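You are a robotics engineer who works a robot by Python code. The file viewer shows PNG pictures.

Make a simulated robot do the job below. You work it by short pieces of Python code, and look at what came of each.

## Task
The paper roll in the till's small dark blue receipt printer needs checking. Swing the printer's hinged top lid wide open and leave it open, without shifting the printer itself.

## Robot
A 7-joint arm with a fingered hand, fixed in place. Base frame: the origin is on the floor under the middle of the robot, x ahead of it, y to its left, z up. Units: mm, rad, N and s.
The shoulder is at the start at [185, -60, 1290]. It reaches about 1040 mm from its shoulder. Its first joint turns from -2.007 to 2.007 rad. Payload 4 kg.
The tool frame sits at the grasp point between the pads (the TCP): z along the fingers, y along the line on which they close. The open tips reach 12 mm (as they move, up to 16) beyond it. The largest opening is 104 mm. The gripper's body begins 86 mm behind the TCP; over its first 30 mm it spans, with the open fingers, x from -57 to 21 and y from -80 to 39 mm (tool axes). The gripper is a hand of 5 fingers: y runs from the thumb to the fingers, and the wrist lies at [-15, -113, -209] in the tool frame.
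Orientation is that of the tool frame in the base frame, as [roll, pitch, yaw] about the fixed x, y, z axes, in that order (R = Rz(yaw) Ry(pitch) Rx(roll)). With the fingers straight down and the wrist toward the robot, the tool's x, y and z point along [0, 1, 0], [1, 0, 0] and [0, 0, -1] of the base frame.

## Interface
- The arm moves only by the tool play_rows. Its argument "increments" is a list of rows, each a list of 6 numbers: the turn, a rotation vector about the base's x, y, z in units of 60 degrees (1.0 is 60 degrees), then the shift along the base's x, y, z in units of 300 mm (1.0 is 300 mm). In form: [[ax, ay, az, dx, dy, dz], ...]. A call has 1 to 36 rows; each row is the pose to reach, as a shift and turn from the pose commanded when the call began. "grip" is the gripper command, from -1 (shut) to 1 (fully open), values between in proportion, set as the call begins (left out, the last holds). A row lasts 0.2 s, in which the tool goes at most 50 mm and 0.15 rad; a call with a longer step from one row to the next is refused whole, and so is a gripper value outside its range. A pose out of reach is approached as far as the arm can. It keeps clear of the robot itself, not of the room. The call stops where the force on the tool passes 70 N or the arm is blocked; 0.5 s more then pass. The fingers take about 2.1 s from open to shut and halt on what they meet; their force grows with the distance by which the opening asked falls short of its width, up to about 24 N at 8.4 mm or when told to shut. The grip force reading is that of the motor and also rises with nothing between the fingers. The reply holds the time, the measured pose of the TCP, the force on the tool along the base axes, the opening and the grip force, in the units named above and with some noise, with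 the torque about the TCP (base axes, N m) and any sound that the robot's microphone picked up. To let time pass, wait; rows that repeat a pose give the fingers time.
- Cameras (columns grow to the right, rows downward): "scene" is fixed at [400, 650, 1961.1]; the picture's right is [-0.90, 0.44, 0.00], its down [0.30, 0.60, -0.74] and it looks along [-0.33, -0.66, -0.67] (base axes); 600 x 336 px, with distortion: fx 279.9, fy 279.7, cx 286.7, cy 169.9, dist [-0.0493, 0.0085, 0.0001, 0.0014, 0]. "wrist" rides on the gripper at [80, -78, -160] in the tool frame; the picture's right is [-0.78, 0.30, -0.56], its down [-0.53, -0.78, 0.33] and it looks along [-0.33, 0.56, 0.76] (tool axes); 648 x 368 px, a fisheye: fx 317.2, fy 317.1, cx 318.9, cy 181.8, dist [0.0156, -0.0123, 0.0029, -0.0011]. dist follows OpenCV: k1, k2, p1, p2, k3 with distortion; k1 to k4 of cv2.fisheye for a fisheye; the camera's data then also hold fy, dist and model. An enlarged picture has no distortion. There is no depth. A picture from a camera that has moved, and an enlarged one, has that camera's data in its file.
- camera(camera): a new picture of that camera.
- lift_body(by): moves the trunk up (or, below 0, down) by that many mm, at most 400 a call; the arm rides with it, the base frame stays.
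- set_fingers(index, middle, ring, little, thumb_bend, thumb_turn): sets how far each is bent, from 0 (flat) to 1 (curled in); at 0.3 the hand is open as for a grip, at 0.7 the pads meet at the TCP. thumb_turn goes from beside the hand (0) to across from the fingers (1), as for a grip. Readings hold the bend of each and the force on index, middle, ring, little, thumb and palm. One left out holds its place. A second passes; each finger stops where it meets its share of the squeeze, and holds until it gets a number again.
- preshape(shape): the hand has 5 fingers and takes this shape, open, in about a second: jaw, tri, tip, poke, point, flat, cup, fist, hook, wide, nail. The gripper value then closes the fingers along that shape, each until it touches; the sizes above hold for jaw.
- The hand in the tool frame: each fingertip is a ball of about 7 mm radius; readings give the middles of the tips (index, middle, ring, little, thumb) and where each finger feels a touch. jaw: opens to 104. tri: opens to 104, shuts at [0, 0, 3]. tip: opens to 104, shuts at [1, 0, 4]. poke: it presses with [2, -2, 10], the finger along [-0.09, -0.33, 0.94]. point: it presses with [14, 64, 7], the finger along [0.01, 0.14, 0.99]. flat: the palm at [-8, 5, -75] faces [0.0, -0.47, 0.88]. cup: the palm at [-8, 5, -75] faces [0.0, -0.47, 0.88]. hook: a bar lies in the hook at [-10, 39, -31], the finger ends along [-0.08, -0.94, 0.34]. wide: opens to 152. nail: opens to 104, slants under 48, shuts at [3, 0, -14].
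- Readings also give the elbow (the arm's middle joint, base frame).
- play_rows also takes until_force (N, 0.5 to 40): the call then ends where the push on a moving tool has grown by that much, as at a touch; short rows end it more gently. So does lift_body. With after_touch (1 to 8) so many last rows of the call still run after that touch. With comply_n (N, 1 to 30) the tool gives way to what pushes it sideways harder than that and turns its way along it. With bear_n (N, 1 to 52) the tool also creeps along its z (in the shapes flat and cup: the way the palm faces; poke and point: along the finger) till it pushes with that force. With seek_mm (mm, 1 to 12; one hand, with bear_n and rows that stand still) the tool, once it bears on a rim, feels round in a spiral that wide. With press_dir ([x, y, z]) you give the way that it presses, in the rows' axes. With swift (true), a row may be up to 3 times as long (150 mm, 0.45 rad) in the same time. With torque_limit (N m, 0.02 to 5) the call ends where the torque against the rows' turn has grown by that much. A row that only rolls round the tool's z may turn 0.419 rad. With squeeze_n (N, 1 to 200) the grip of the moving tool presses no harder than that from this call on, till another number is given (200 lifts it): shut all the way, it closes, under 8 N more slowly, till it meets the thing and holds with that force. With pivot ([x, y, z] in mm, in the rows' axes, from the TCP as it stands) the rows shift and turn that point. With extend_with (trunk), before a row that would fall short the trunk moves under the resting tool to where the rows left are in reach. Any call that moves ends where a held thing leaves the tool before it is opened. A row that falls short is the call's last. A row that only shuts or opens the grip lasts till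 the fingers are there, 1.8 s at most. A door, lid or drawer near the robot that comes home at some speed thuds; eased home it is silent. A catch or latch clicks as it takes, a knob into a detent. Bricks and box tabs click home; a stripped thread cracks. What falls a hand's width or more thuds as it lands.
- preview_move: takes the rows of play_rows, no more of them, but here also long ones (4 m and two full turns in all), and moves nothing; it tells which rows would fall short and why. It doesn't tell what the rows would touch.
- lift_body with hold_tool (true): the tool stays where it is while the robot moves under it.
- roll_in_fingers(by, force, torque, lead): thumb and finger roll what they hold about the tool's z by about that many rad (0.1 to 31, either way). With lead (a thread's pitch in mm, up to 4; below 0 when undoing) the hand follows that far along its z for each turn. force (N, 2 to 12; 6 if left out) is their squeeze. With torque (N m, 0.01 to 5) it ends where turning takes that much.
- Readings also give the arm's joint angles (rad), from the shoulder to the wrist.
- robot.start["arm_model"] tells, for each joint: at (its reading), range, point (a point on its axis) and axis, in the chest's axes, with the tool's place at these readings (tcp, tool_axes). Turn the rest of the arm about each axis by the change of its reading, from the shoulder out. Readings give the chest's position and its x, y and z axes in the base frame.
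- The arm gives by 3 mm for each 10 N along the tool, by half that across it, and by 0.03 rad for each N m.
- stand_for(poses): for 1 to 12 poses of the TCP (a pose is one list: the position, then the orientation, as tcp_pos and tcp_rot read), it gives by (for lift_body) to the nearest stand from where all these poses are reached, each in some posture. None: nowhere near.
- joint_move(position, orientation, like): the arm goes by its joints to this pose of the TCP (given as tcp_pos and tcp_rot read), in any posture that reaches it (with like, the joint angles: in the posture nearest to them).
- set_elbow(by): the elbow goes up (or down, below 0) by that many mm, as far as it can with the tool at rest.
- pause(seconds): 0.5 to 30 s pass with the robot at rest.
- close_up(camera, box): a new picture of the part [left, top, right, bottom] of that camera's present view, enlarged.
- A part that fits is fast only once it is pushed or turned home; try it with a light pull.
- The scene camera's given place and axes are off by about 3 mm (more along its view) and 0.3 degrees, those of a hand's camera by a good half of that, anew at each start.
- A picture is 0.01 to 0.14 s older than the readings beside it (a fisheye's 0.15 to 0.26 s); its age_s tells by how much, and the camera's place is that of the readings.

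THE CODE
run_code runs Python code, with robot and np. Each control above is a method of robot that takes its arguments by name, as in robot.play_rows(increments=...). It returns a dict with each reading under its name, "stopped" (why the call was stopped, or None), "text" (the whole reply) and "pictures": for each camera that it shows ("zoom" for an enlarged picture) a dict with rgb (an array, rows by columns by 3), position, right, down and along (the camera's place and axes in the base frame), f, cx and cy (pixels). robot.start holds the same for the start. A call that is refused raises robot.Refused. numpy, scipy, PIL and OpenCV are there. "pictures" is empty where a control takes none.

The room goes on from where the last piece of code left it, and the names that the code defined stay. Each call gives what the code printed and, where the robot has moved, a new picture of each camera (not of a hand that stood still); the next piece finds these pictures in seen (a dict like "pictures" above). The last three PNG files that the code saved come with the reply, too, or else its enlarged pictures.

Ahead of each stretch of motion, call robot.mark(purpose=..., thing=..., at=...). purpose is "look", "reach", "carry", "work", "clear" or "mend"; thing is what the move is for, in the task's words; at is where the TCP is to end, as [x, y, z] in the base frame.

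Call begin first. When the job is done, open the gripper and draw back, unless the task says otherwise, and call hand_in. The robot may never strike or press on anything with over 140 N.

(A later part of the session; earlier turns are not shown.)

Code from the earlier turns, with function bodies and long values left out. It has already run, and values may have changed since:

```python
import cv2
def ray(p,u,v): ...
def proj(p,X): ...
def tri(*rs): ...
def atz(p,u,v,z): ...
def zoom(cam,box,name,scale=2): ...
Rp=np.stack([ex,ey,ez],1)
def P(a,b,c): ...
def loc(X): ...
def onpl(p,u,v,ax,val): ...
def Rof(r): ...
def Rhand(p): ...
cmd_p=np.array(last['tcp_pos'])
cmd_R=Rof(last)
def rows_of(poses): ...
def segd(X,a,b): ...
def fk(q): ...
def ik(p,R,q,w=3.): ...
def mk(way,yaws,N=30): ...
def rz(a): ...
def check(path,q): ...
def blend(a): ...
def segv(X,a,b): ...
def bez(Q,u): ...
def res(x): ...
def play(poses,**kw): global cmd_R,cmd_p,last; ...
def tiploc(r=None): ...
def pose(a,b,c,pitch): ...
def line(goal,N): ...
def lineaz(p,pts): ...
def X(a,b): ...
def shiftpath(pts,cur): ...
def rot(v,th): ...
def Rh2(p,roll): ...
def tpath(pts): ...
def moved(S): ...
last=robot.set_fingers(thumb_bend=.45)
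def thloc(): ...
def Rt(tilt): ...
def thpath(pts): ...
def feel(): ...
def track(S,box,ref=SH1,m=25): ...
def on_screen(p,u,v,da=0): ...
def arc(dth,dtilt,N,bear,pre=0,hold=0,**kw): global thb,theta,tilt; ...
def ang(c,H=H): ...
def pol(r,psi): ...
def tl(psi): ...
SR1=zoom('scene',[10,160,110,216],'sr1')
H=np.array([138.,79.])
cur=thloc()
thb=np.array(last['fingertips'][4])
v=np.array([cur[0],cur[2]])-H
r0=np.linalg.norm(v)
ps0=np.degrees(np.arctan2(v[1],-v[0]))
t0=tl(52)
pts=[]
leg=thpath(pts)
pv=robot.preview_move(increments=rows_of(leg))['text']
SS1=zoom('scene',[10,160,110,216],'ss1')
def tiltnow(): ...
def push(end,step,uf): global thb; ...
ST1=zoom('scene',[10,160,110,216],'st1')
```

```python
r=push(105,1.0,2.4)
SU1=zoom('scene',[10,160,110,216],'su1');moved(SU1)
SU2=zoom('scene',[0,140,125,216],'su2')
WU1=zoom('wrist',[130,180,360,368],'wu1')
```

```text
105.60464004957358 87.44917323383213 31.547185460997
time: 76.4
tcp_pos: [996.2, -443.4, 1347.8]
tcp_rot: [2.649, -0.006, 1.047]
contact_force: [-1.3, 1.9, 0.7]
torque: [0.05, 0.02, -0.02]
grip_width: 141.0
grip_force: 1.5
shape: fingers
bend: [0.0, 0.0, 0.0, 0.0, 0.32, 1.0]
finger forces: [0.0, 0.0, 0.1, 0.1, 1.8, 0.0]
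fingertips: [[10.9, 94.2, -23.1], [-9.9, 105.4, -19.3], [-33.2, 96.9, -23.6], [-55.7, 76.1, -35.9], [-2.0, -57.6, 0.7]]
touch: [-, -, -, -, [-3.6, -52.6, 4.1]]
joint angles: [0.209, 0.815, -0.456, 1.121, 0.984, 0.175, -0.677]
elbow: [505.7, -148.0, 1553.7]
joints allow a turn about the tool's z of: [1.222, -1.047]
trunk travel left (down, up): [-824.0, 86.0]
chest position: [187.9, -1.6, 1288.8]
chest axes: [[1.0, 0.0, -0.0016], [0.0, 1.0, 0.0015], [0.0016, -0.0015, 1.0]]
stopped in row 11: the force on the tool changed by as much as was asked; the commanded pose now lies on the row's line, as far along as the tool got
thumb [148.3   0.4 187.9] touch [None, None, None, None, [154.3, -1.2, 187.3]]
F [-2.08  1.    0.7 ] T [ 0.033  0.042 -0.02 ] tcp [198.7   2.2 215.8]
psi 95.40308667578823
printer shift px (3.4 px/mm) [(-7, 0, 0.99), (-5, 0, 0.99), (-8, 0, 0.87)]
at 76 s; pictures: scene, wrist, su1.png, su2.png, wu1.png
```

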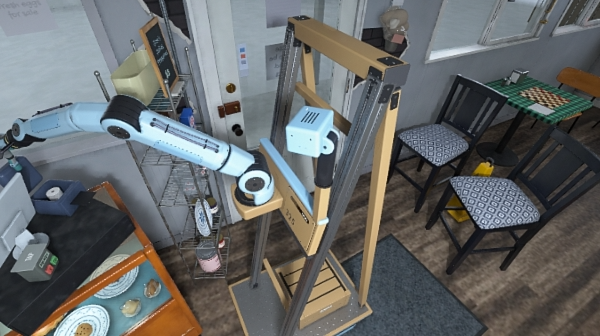

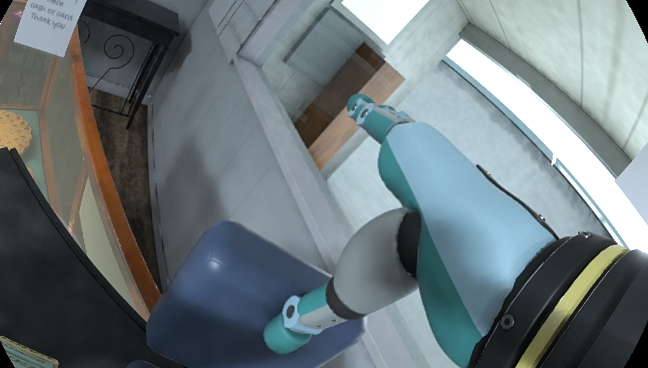

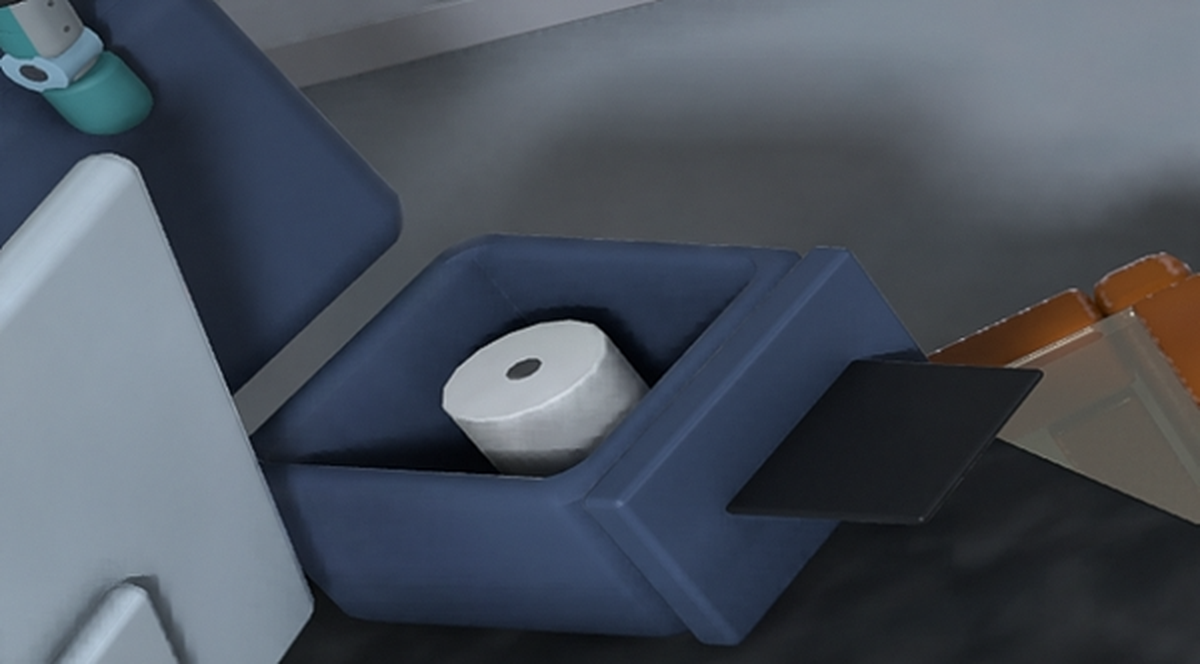

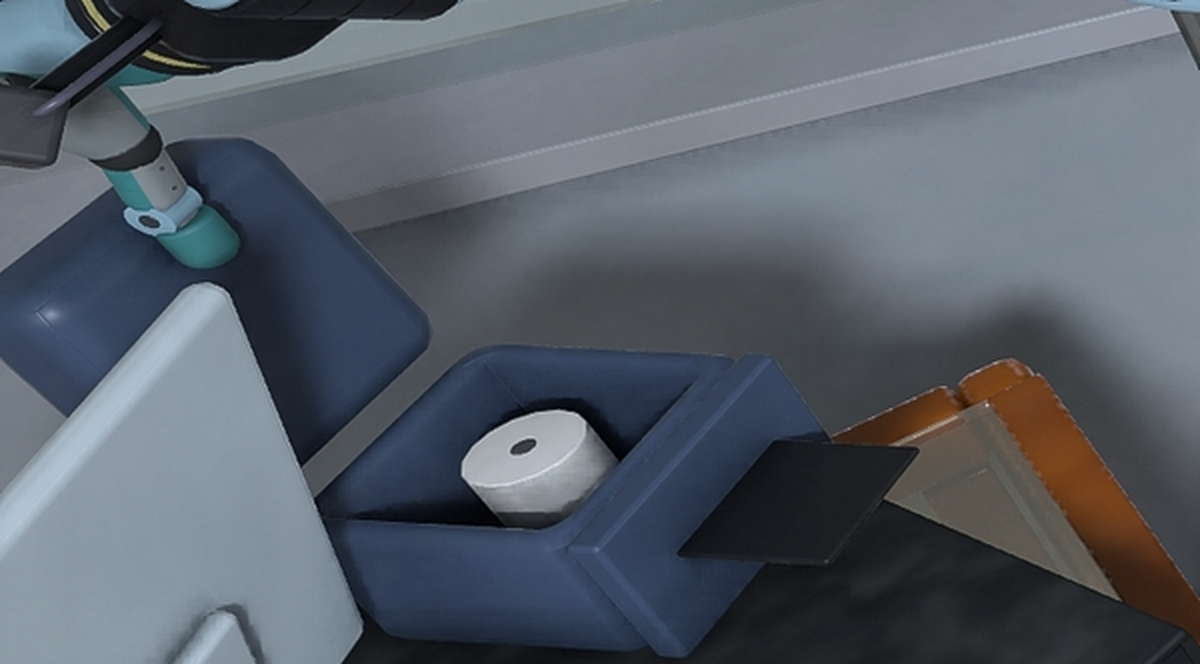

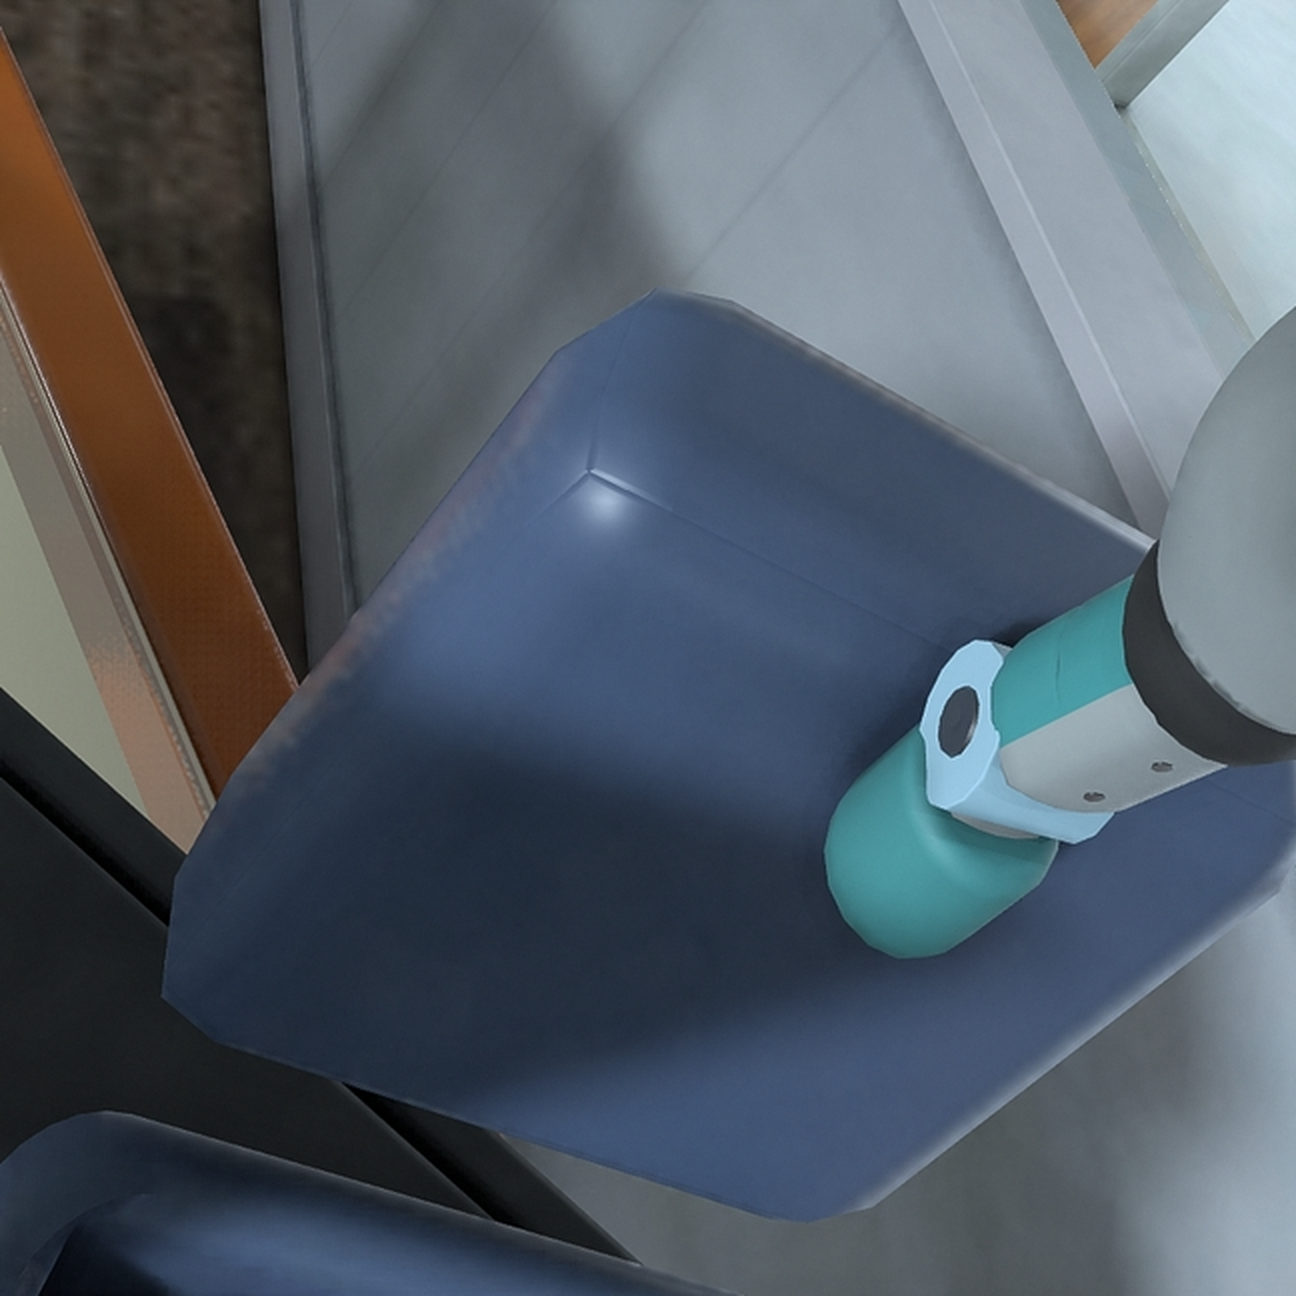

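```python
d=[(-4,0,0),(-13,0,1),(-28,0,6),(-48,0,18),(-70,0,34),(-92,0,50),(-110,0,62),(-122,0,68),(-127,0,70)]
leg=[(cmd_p+Rp@np.array(x,float),cmd_R) for x in d]
pv=robot.preview_move(increments=rows_of(leg))['text'];assert 'every row' in pv,pv
robot.mark(purpose='clear',thing="receipt printer's lid",at=[float(x) for x in leg[-1][0]])
r=play(leg)
SV1=zoom('scene',[10,160,110,216],'sv1');moved(SV1)
SV2=zoom('scene',[0,140,125,216],'sv2')
WV1=zoom('wrist',[100,130,400,368],'wv1')
a=cv2.cvtColor(SU2['rgb'],cv2.COLOR_RGB2GRAY);b=cv2.cvtColor(SV2['rgb'],cv2.COLOR_RGB2GRAY)
m=cv2.matchTemplate(b[275:355,5:105],a[295:335,25:75],cv2.TM_CCOEFF_NORMED);print('lid corner moved px',np.array(cv2.minMaxLoc(m)[3])-20,cv2.minMaxLoc(m)[1])
c=onpl(SU2,40,315,1,53);v=np.array([c[0],c[2]])-H;v0=np.array([22.5,85])-H
print('lid angle',np.degrees(np.arctan2(v[1],-v[0])-np.arctan2(v0[1],-v0[0])))
```

```text
time: 78.6
tcp_pos: [887.1, -379.6, 1419.6]
tcp_rot: [2.649, -0.006, 1.046]
contact_force: [0.4, 0.3, 0.3]
torque: [-0.04, 0.03, 0.03]
grip_width: 139.2
grip_force: 0.1
shape: fingers
bend: [0.0, 0.0, 0.0, 0.0, 0.32, 1.0]
finger forces: [0.0, 0.0, 0.0, 0.0, 0.0, 0.1]
fingertips: [[10.9, 94.2, -23.1], [-9.9, 105.4, -19.3], [-33.2, 96.9, -23.6], [-55.7, 76.1, -35.9], [-3.1, -56.0, 2.1]]
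joint angles: [0.15, 0.436, -0.375, 1.56, 0.93, 0.049, -0.771]
elbow: [393.7, -106.5, 1658.0]
joints allow a turn about the tool's z of: [0.0, -1.92]
trunk travel left (down, up): [-824.0, 86.0]
chest position: [187.8, -1.6, 1288.9]
chest axes: [[1.0, 0.0, -0.0015], [0.0, 1.0, 0.0014], [0.0015, -0.0014, 1.0]]
printer shift px (3.4 px/mm) [(-7, 0, 0.99), (-5, 0, 0.99), (-8, 0, 0.86)]
lid corner moved px [0 0] 0.9962654113769531
lid angle 98.1318398798795
at 79 s; pictures: scene, wrist, sv1.png, sv2.png, wv1.png
```

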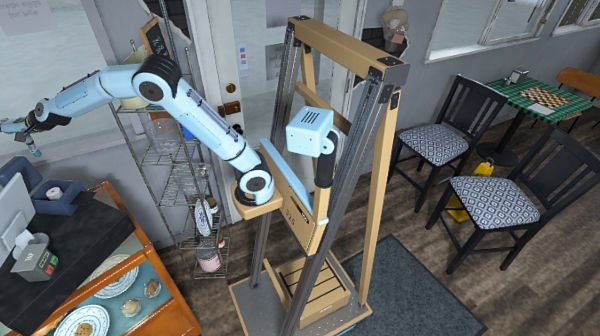

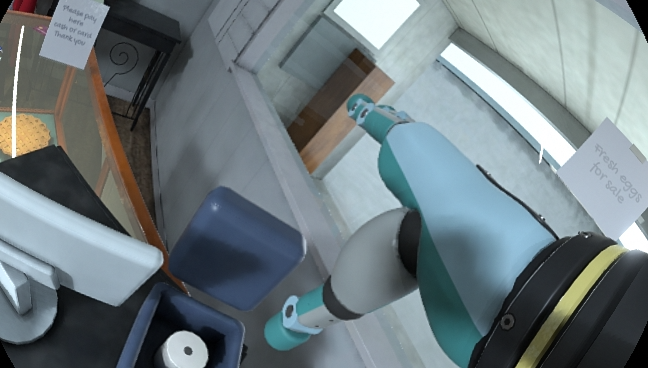

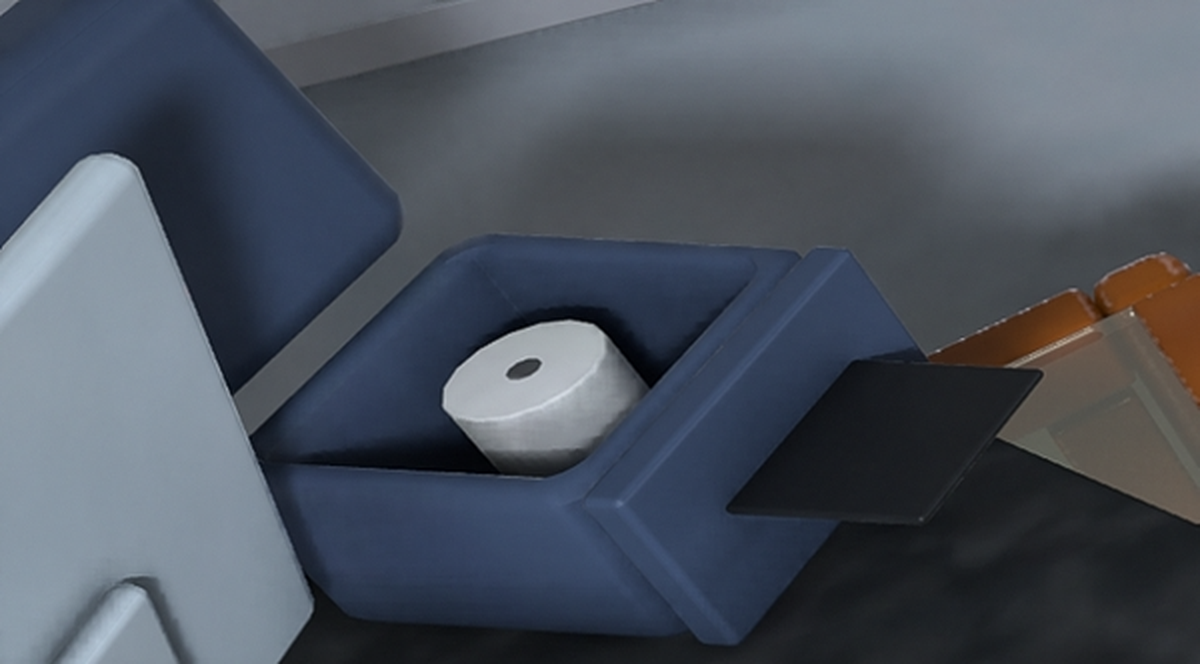

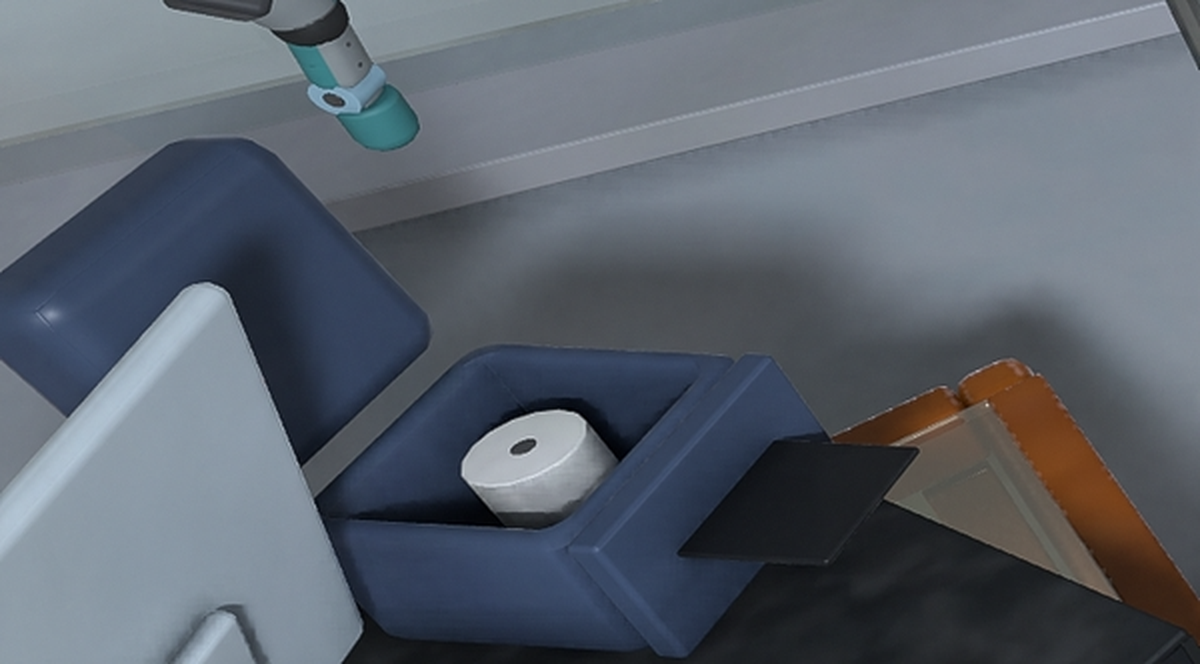

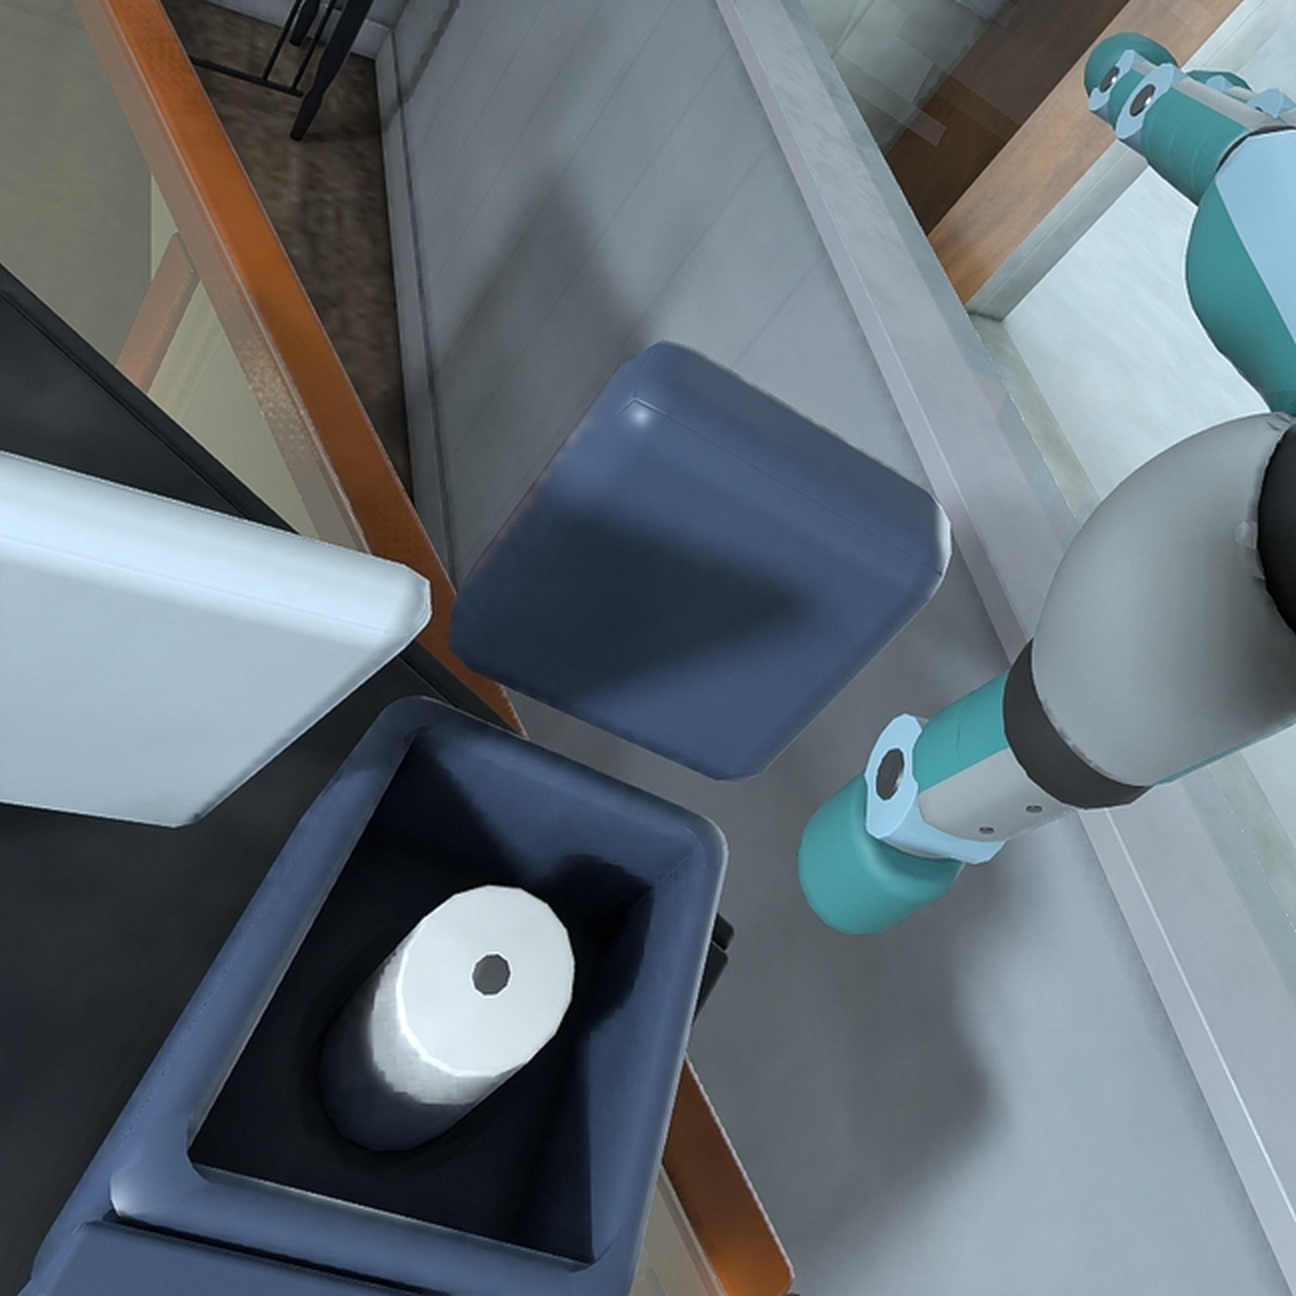

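Request:
hand_in()

```text
Handed in.
```

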